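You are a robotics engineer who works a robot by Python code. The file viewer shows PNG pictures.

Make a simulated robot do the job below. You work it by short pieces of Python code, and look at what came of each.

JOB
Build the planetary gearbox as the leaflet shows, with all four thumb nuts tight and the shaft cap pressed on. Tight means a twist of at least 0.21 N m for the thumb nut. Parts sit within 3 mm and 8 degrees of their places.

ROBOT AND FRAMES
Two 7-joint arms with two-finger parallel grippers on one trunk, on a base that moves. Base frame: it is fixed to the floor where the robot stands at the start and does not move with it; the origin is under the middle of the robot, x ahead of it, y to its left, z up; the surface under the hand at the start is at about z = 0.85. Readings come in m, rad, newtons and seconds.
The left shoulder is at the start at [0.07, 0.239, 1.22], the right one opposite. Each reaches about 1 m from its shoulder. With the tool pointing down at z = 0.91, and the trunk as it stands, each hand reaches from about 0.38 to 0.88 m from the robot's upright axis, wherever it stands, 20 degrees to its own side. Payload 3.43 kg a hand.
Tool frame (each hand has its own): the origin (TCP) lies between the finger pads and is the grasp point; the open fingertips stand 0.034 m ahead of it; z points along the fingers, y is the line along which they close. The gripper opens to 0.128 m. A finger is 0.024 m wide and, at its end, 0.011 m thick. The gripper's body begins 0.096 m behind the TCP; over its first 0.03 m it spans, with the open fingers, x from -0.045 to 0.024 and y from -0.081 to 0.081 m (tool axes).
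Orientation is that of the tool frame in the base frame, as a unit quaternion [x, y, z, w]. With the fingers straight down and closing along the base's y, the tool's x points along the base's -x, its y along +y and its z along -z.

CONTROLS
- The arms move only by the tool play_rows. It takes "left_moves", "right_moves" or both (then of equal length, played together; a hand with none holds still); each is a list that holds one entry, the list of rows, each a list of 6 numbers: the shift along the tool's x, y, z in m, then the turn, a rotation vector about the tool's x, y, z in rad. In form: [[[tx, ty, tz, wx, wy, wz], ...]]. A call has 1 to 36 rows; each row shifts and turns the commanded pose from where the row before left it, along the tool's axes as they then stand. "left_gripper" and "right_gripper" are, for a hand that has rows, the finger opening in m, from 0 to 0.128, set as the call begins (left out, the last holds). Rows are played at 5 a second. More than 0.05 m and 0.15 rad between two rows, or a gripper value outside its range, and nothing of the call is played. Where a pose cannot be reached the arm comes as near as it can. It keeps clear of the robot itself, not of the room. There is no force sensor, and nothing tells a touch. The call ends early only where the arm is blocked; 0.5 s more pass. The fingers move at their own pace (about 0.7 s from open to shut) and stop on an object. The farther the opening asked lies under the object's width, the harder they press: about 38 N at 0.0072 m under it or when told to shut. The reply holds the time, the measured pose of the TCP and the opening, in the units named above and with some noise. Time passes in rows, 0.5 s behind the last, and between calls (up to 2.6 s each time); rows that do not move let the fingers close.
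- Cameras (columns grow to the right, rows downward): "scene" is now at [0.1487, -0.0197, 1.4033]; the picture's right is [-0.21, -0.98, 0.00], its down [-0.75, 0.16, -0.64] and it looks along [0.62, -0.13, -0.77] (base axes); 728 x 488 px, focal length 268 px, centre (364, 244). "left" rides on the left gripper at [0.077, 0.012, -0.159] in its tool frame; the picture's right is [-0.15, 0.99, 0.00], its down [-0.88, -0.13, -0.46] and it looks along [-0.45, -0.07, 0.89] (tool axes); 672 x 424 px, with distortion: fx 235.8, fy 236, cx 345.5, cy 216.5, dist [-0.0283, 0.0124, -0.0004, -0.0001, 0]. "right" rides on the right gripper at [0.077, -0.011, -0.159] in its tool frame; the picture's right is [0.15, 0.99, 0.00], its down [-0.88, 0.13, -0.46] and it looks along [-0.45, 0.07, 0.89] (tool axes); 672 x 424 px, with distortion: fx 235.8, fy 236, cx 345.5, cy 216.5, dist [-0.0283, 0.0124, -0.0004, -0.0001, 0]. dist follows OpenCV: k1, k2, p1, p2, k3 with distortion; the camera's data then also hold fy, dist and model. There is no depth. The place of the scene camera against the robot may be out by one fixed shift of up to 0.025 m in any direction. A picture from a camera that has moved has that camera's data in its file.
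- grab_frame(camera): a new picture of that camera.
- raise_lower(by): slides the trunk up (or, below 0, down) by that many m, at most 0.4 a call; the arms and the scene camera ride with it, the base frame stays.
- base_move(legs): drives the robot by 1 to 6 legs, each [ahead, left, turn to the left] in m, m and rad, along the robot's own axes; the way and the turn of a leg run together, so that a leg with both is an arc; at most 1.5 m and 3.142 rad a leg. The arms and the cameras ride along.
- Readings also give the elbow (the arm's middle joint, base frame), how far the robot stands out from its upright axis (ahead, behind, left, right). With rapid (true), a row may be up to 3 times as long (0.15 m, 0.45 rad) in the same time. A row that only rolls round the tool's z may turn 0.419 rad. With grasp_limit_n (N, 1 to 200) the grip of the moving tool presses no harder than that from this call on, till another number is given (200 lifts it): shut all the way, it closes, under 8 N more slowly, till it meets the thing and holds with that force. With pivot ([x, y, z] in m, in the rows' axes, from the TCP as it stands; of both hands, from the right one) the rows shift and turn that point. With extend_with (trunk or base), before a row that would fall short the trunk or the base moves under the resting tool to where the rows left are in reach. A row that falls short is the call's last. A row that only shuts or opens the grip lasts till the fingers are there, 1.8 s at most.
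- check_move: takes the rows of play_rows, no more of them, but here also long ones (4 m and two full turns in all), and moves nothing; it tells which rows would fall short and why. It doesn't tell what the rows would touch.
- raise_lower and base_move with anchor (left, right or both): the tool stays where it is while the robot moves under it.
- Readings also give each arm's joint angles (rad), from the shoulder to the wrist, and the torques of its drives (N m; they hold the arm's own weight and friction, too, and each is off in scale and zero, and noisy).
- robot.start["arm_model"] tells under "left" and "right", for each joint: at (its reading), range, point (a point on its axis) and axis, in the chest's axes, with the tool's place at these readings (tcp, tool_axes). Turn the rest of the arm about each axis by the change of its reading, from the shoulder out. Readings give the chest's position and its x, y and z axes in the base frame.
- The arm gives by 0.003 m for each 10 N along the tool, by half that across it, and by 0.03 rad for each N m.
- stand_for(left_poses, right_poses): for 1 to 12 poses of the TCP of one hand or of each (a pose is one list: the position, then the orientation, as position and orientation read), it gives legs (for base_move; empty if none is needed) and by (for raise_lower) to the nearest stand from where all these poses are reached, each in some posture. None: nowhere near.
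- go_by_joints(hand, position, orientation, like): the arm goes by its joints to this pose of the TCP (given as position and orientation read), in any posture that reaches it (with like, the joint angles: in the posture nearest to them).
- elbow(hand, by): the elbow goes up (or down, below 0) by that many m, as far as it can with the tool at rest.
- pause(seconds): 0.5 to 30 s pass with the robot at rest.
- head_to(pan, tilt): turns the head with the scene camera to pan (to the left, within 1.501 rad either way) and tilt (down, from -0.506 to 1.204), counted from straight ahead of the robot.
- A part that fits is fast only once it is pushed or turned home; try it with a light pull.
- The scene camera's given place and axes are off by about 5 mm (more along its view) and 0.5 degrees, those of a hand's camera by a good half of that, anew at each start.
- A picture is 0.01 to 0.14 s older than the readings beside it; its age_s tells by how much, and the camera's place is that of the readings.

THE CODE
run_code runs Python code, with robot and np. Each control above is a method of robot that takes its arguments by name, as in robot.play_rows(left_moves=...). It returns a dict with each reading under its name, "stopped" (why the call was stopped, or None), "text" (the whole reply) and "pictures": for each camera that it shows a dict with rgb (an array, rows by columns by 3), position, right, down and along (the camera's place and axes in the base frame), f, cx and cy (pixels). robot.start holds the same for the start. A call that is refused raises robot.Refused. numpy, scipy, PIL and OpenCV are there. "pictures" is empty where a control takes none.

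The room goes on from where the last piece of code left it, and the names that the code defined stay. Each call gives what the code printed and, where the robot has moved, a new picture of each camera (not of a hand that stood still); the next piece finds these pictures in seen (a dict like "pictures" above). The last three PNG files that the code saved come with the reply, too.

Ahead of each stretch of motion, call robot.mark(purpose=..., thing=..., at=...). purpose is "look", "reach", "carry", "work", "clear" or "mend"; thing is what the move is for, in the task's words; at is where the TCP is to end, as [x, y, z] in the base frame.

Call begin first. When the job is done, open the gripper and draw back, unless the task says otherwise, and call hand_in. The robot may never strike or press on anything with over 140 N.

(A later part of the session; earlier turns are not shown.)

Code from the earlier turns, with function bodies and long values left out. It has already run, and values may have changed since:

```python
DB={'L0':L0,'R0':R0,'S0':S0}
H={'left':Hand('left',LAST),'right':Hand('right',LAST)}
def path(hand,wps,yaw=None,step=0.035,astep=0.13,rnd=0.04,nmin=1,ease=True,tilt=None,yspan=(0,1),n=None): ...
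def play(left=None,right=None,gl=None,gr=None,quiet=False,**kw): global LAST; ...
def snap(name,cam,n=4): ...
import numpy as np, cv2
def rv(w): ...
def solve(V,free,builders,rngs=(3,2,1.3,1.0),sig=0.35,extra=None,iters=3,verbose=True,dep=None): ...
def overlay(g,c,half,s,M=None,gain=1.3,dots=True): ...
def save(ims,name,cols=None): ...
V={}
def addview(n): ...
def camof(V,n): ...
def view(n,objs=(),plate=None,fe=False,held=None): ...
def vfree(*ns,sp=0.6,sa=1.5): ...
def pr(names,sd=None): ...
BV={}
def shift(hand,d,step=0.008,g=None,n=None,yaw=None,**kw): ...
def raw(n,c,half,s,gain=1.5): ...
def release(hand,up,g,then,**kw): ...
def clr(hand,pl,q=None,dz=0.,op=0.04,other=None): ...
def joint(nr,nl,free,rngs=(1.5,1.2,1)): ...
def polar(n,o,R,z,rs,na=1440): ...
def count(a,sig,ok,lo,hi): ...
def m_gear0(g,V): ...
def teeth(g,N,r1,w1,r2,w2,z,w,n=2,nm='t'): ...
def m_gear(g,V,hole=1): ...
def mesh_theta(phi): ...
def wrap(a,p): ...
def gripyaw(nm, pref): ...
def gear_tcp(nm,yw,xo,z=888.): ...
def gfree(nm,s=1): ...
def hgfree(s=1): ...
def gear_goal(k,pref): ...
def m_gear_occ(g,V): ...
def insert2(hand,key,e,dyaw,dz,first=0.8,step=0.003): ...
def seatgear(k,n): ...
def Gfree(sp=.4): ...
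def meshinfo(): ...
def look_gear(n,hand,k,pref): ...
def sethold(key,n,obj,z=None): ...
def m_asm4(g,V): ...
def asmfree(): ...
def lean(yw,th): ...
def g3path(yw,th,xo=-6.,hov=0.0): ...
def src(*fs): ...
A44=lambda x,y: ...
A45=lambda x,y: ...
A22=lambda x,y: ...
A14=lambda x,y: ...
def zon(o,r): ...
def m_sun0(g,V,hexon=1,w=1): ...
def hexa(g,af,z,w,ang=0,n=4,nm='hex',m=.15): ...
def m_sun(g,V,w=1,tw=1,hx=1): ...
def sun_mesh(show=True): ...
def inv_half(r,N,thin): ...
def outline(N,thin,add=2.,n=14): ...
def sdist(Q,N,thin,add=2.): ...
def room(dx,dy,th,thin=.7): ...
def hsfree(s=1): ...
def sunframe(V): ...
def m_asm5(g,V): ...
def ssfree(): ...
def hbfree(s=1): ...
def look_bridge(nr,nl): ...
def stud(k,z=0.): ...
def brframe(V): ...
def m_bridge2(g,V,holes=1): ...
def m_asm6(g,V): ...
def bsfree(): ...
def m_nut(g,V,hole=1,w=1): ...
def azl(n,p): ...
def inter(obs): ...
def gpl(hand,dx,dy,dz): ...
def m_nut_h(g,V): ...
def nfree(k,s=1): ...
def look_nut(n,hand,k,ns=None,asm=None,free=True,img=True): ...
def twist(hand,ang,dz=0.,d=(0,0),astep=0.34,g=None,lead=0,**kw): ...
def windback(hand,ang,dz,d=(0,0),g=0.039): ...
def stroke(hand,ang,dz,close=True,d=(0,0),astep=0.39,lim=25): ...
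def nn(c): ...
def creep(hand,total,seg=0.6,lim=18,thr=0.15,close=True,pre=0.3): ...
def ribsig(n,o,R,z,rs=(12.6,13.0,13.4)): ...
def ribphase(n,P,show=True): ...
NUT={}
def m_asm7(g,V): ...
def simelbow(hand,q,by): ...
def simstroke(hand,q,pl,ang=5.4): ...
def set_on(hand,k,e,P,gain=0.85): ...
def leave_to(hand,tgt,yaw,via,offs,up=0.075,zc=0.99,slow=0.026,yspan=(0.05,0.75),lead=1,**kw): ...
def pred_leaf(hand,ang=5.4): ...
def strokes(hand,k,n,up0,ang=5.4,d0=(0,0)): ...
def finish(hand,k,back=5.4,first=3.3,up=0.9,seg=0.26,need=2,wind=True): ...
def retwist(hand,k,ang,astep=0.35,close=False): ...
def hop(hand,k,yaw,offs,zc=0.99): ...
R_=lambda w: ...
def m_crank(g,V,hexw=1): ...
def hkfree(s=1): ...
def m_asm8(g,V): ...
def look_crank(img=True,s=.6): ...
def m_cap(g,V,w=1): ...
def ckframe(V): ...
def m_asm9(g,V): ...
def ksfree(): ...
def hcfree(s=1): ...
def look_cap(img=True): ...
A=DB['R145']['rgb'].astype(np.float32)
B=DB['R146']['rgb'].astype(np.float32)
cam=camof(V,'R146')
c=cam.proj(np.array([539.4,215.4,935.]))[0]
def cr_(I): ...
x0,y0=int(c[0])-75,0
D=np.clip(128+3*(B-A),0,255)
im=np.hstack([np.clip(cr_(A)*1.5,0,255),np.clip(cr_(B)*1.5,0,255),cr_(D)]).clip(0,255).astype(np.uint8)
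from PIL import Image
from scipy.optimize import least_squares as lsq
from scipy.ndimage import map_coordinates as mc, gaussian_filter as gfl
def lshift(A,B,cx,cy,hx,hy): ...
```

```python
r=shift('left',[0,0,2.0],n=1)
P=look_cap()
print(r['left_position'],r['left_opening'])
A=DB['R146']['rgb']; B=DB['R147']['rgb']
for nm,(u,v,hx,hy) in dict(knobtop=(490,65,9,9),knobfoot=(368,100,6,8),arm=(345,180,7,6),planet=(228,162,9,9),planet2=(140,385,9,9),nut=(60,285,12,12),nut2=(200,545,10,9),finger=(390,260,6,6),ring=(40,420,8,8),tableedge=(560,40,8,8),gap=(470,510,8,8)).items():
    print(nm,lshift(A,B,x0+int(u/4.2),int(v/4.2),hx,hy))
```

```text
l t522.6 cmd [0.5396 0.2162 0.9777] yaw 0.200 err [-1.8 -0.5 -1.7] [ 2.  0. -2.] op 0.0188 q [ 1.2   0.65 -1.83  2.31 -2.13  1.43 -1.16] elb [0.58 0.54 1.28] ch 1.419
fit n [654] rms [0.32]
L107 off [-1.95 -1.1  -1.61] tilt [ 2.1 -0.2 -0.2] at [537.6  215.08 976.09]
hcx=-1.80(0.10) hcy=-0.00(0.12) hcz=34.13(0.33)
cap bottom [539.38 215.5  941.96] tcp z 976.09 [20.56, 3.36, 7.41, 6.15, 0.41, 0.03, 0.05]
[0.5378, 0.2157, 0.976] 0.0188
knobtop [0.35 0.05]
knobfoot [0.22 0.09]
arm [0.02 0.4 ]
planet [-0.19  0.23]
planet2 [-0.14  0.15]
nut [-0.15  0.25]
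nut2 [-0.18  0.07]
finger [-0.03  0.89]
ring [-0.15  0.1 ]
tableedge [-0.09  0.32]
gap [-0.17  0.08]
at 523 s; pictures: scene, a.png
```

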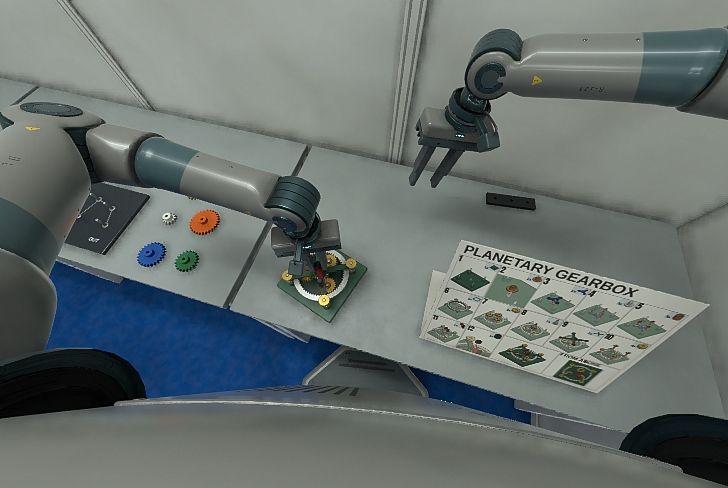

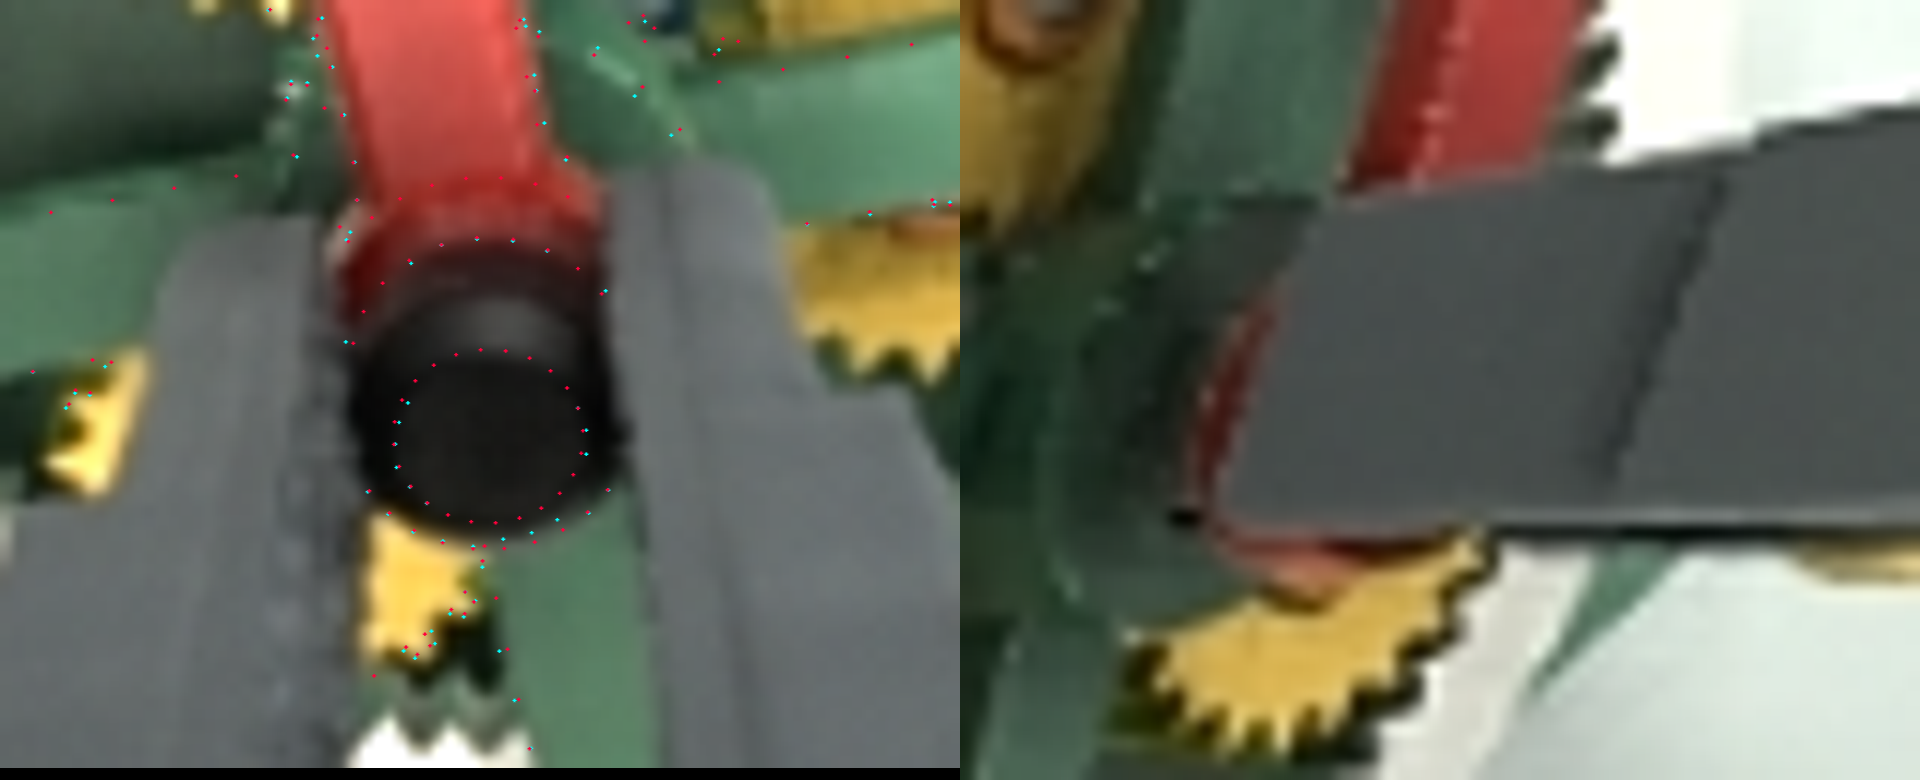

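```python
cur=H['left'].p.copy()
pl=path('left',[cur+[0,0,0.06],np.array([0.57,0.34,1.08])],step=0.03)
clr('left',pl,op=0.036)
```

```text
left rows 9 {'leaf': (0.213, 'body', 0), 'wall': (0.405, 'body', 8), 'rwall': (0.903, 'body', 0), 'other': (0.16, 'body', 2)} q [ 1.42  1.03 -1.75  2.39 -1.85  1.42 -1.5 ] margin [1.55 1.06 0.76 0.11 0.81 0.54 1.5 ]
at 523 s; pictures: none, as the robot has not moved
```

```python
r=shift('left',[-0.5,-0.3,-6.0],n=2)
cur=H['left'].p.copy()
robot.mark(purpose='clear',thing='shaft cap',at=[0.57,0.34,1.08])
r=play(left=release('left',1.0,0.036,[cur+[0,0,0.06],np.array([0.57,0.34,1.08])],step=0.03),gl=0.036)
nr=nn('R'); nl=nn('L')
snap(nr,'right',8); addview(nr); snap(nl,'left',8); addview(nl)
Pc=np.array([539.4,215.4,925.])
print(camof(V,nr).proj(Pc)[0],camof(V,nl).proj(Pc)[0])
save([raw(nr,camof(V,nr).proj(Pc)[0]+[0,5],(80,68),6,gain=1.5),raw(nl,camof(V,nl).proj(Pc)[0],(80,68),6,gain=1.5)],'a.png')
```

```text
l t523.2 cmd [0.5391 0.2159 0.9717] yaw 0.200 err [-1.5 -0.6  2.3] [ 6. -3.  0.] op 0.0188 q [ 1.19  0.65 -1.84  2.3  -2.14  1.43 -1.16] elb [0.58 0.55 1.28] ch 1.419
l t526.7 cmd [0.57 0.34 1.08] yaw 0.200 err [-1.7 -1.3  0.9] [-2.  2.  0.] op 0.0361 q [ 1.41  1.03 -1.74  2.41 -1.86  1.43 -1.49] elb [0.49 0.67 1.38] ch 1.420
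[522.8066  67.6918] [249.3793 133.7188]
at 527 s; pictures: scene, left, a.png
```

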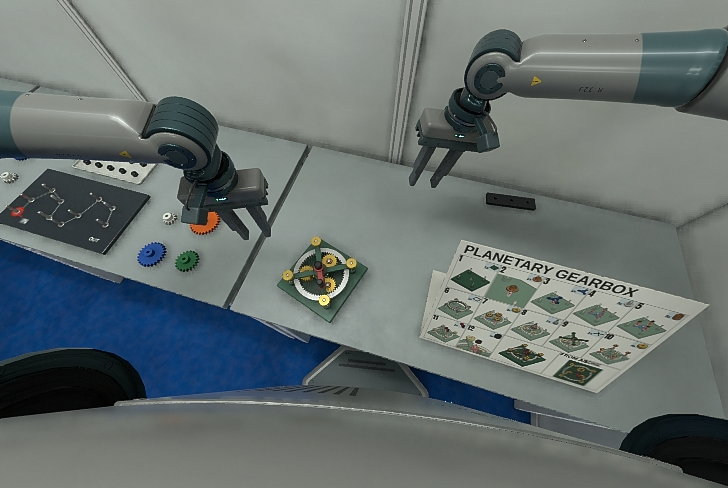

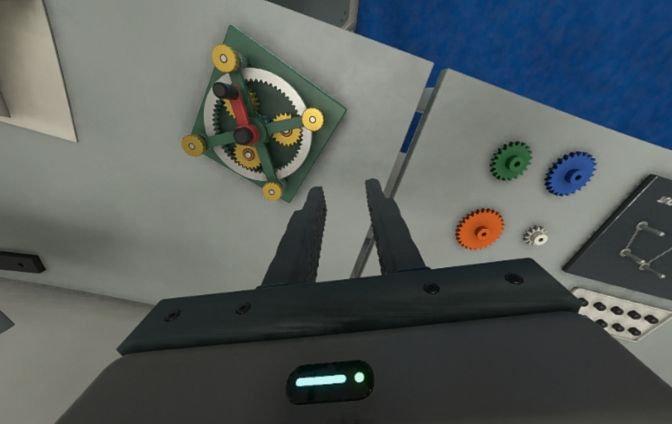

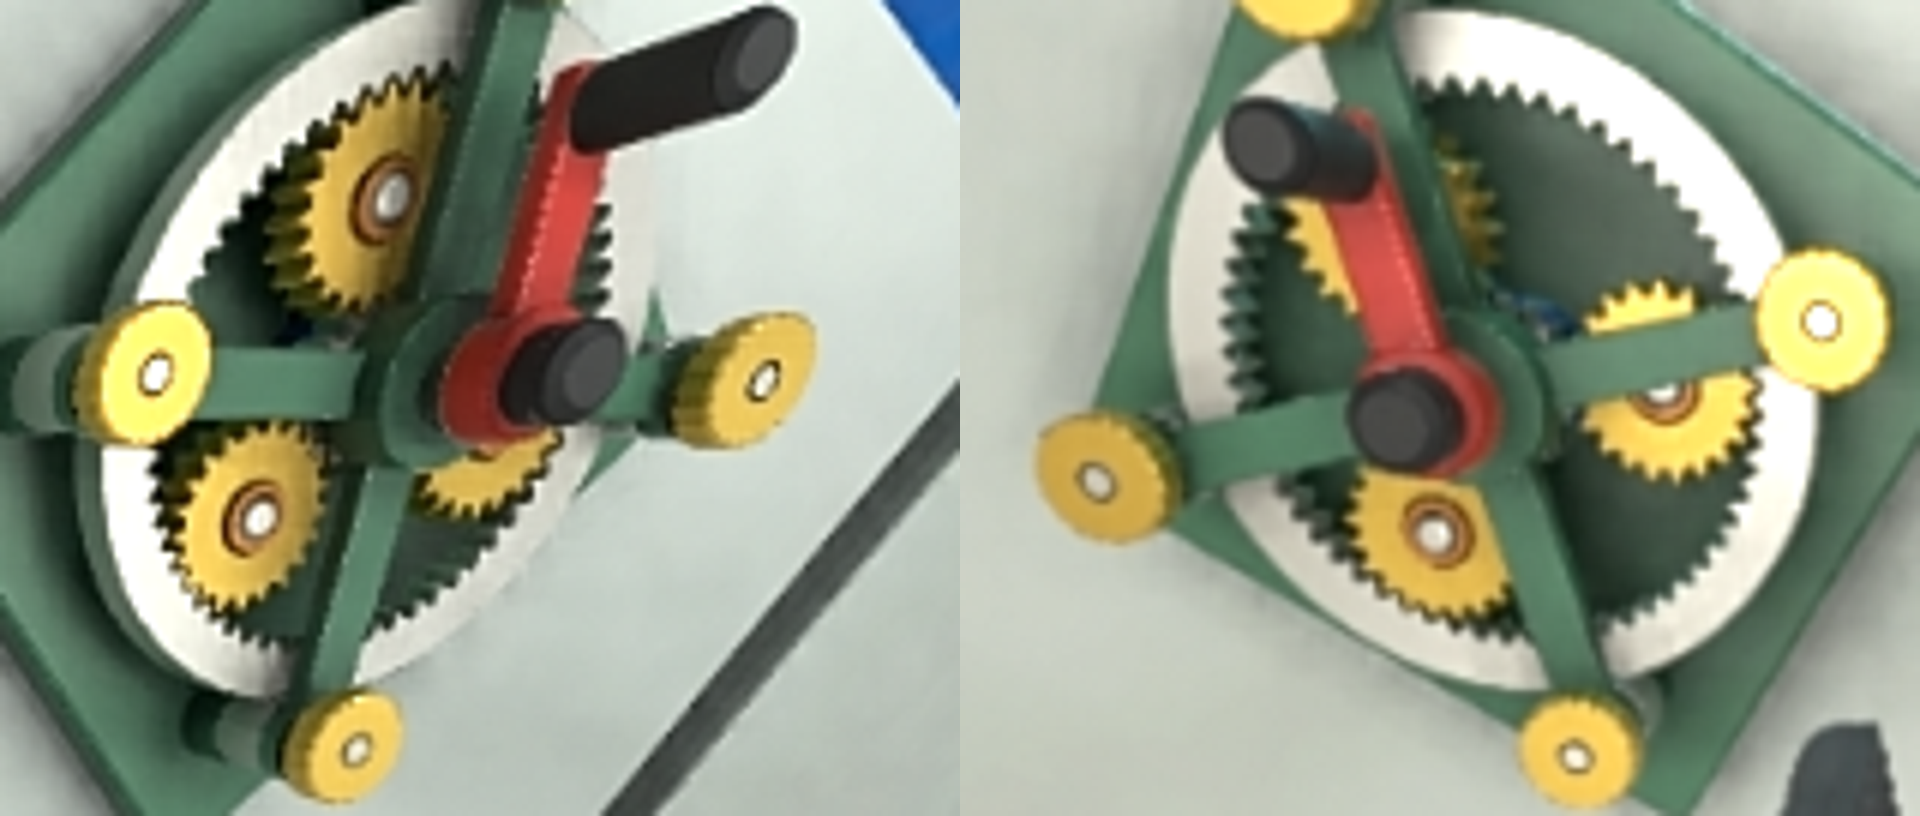

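```python
V.update(csx=539.4,csy=215.4,csz=941.,csp=0.,csq=0.)
def m_asm10(g,V):
    m_asm9(g,V); g.frame([V['csx'],V['csy'],V['csz']],rv([V['csp']*1e-3,V['csq']*1e-3,0]),'cs:'); m_cap(g,V)
for n_ in (nr,nl):
    BV[n_]=view(n_,[],m_asm10,False,None)
    solve(V,vfree(n_,sp=2,sa=4),[BV[n_]],rngs=(3,2,1.3,1))
fr={**ksfree(),'csx':(539.4,1),'csy':(215.4,1),'csz':(941,2),'csp':(0,40),'csq':(0,40),**{'nz%d'%k:(V['nz%d'%k],1) for k in NUT}}
sd,M=joint(nr,nl,fr,rngs=(2,1.5,1.2,1))
pr('csx csy csz csp csq ksx ksy ksz ksa ksp ksq '+' '.join('nz%d'%k for k in NUT),sd)
print(V['capH'],V['capC'],V['capR'])
Pc=np.array([539.4,215.4,938.])
save([overlay(BV[nr](V),camof(V,nr).proj(Pc)[0],(36,30),13,M[0],gain=1.8),overlay(BV[nl](V),camof(V,nl).proj(Pc)[0],(36,30),13,M[1],gain=1.8)],'a.png')
p=robot.grab_frame(camera='scene')
I=p['pictures']['scene']['rgb'] if 'pictures' in p else p['rgb']
Image.fromarray(cv2.resize(I[232:398,415:715],None,fx=5.5,fy=5.5,interpolation=cv2.INTER_CUBIC)).save('b.png')
```

```text
fit n [723] rms [0.36]
fit n [752] rms [0.41]
fit n [726, 781] rms [0.35, 0.37]
csx=539.14(0.12) csy=215.92(0.15) csz=940.78(0.15) csp=1.14(16.12) csq=3.89(14.38) ksx=539.16(0.12) ksy=215.62(0.16) ksz=928.41(0.22) ksa=-2896.71(5.62) ksp=-14.58(8.36) ksq=-56.24(4.71) nz3=908.26(0.19) nz1=908.98(0.27) nz0=908.43(0.16) nz2=908.53(0.18)
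12.662617365997823 9.946216590581589 9.925620678774207
at 527 s; pictures: a.png, b.png
```

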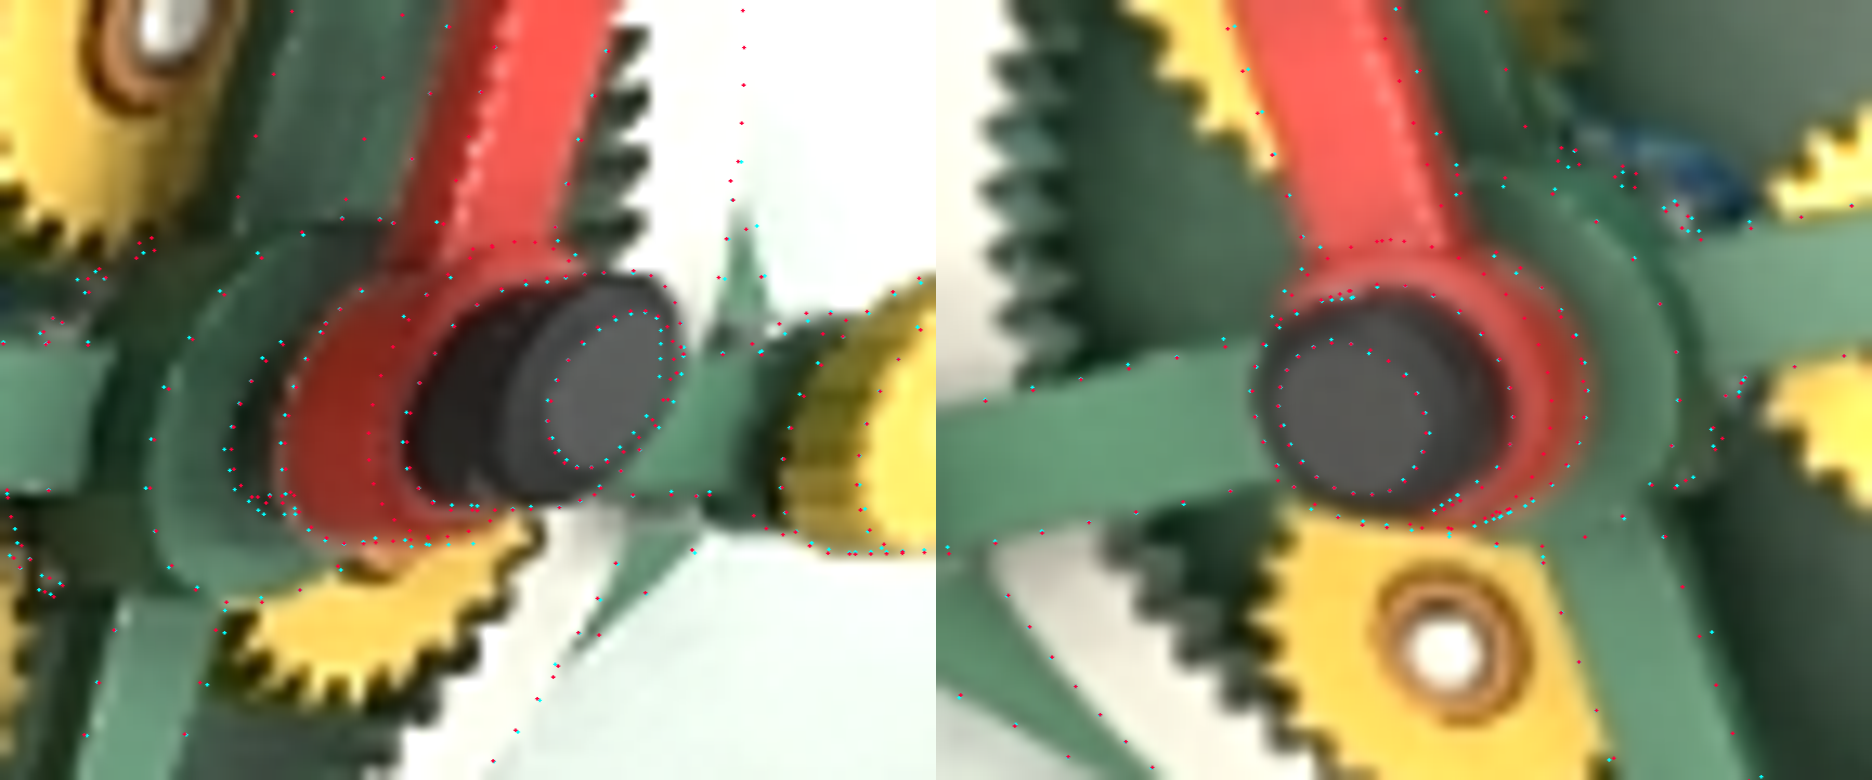

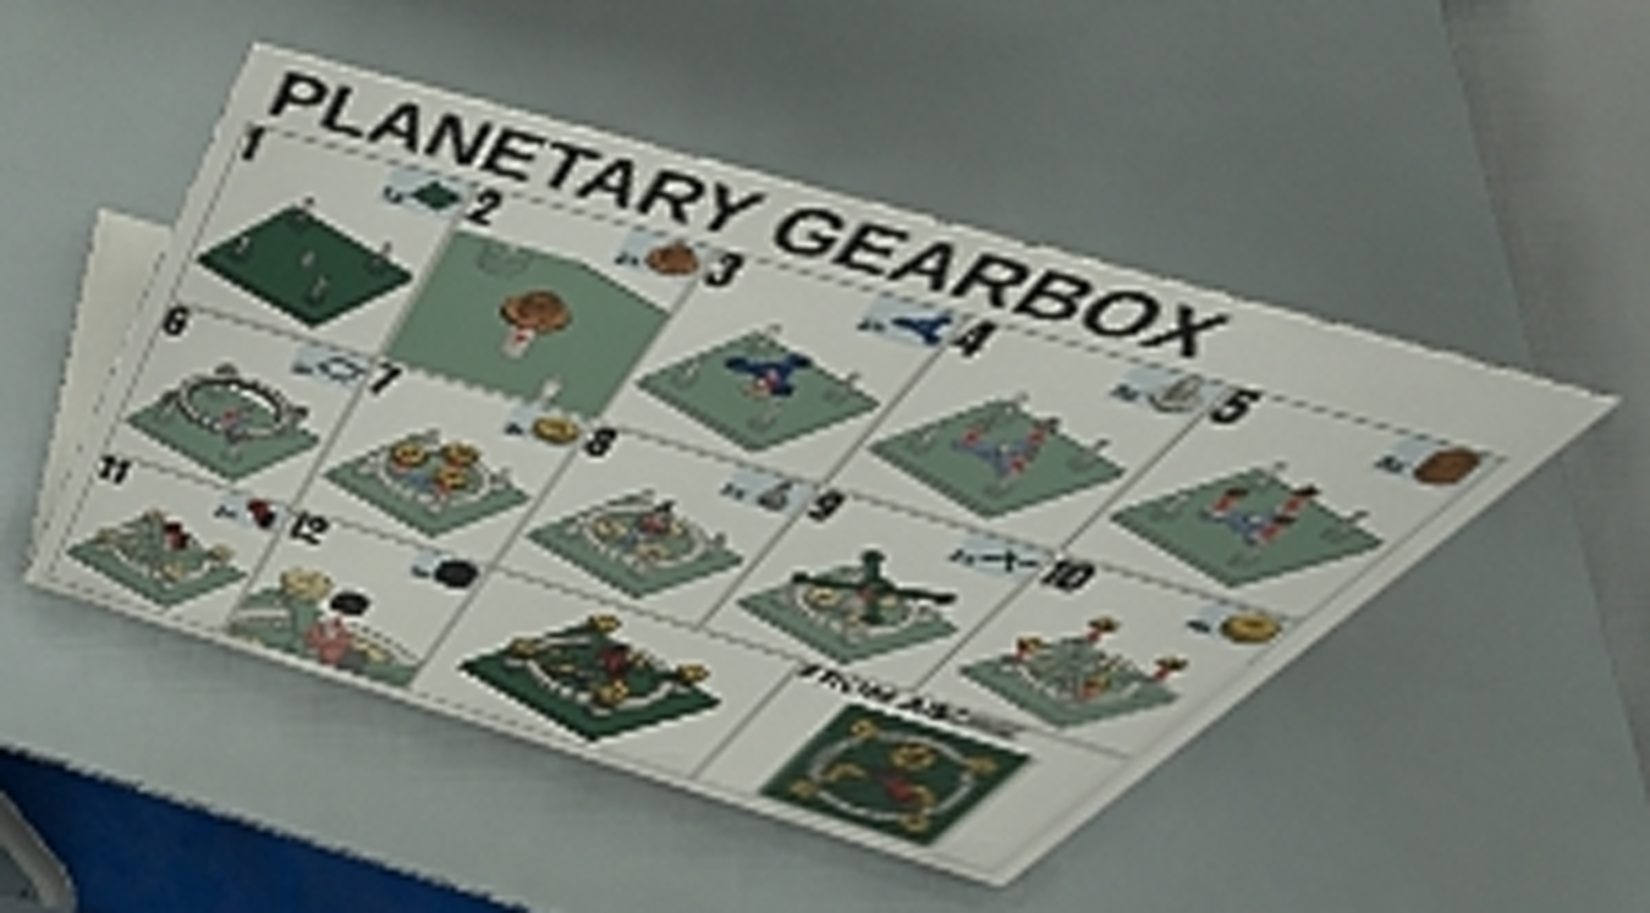

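Request:
hand_in()

```text
Handed in.
```

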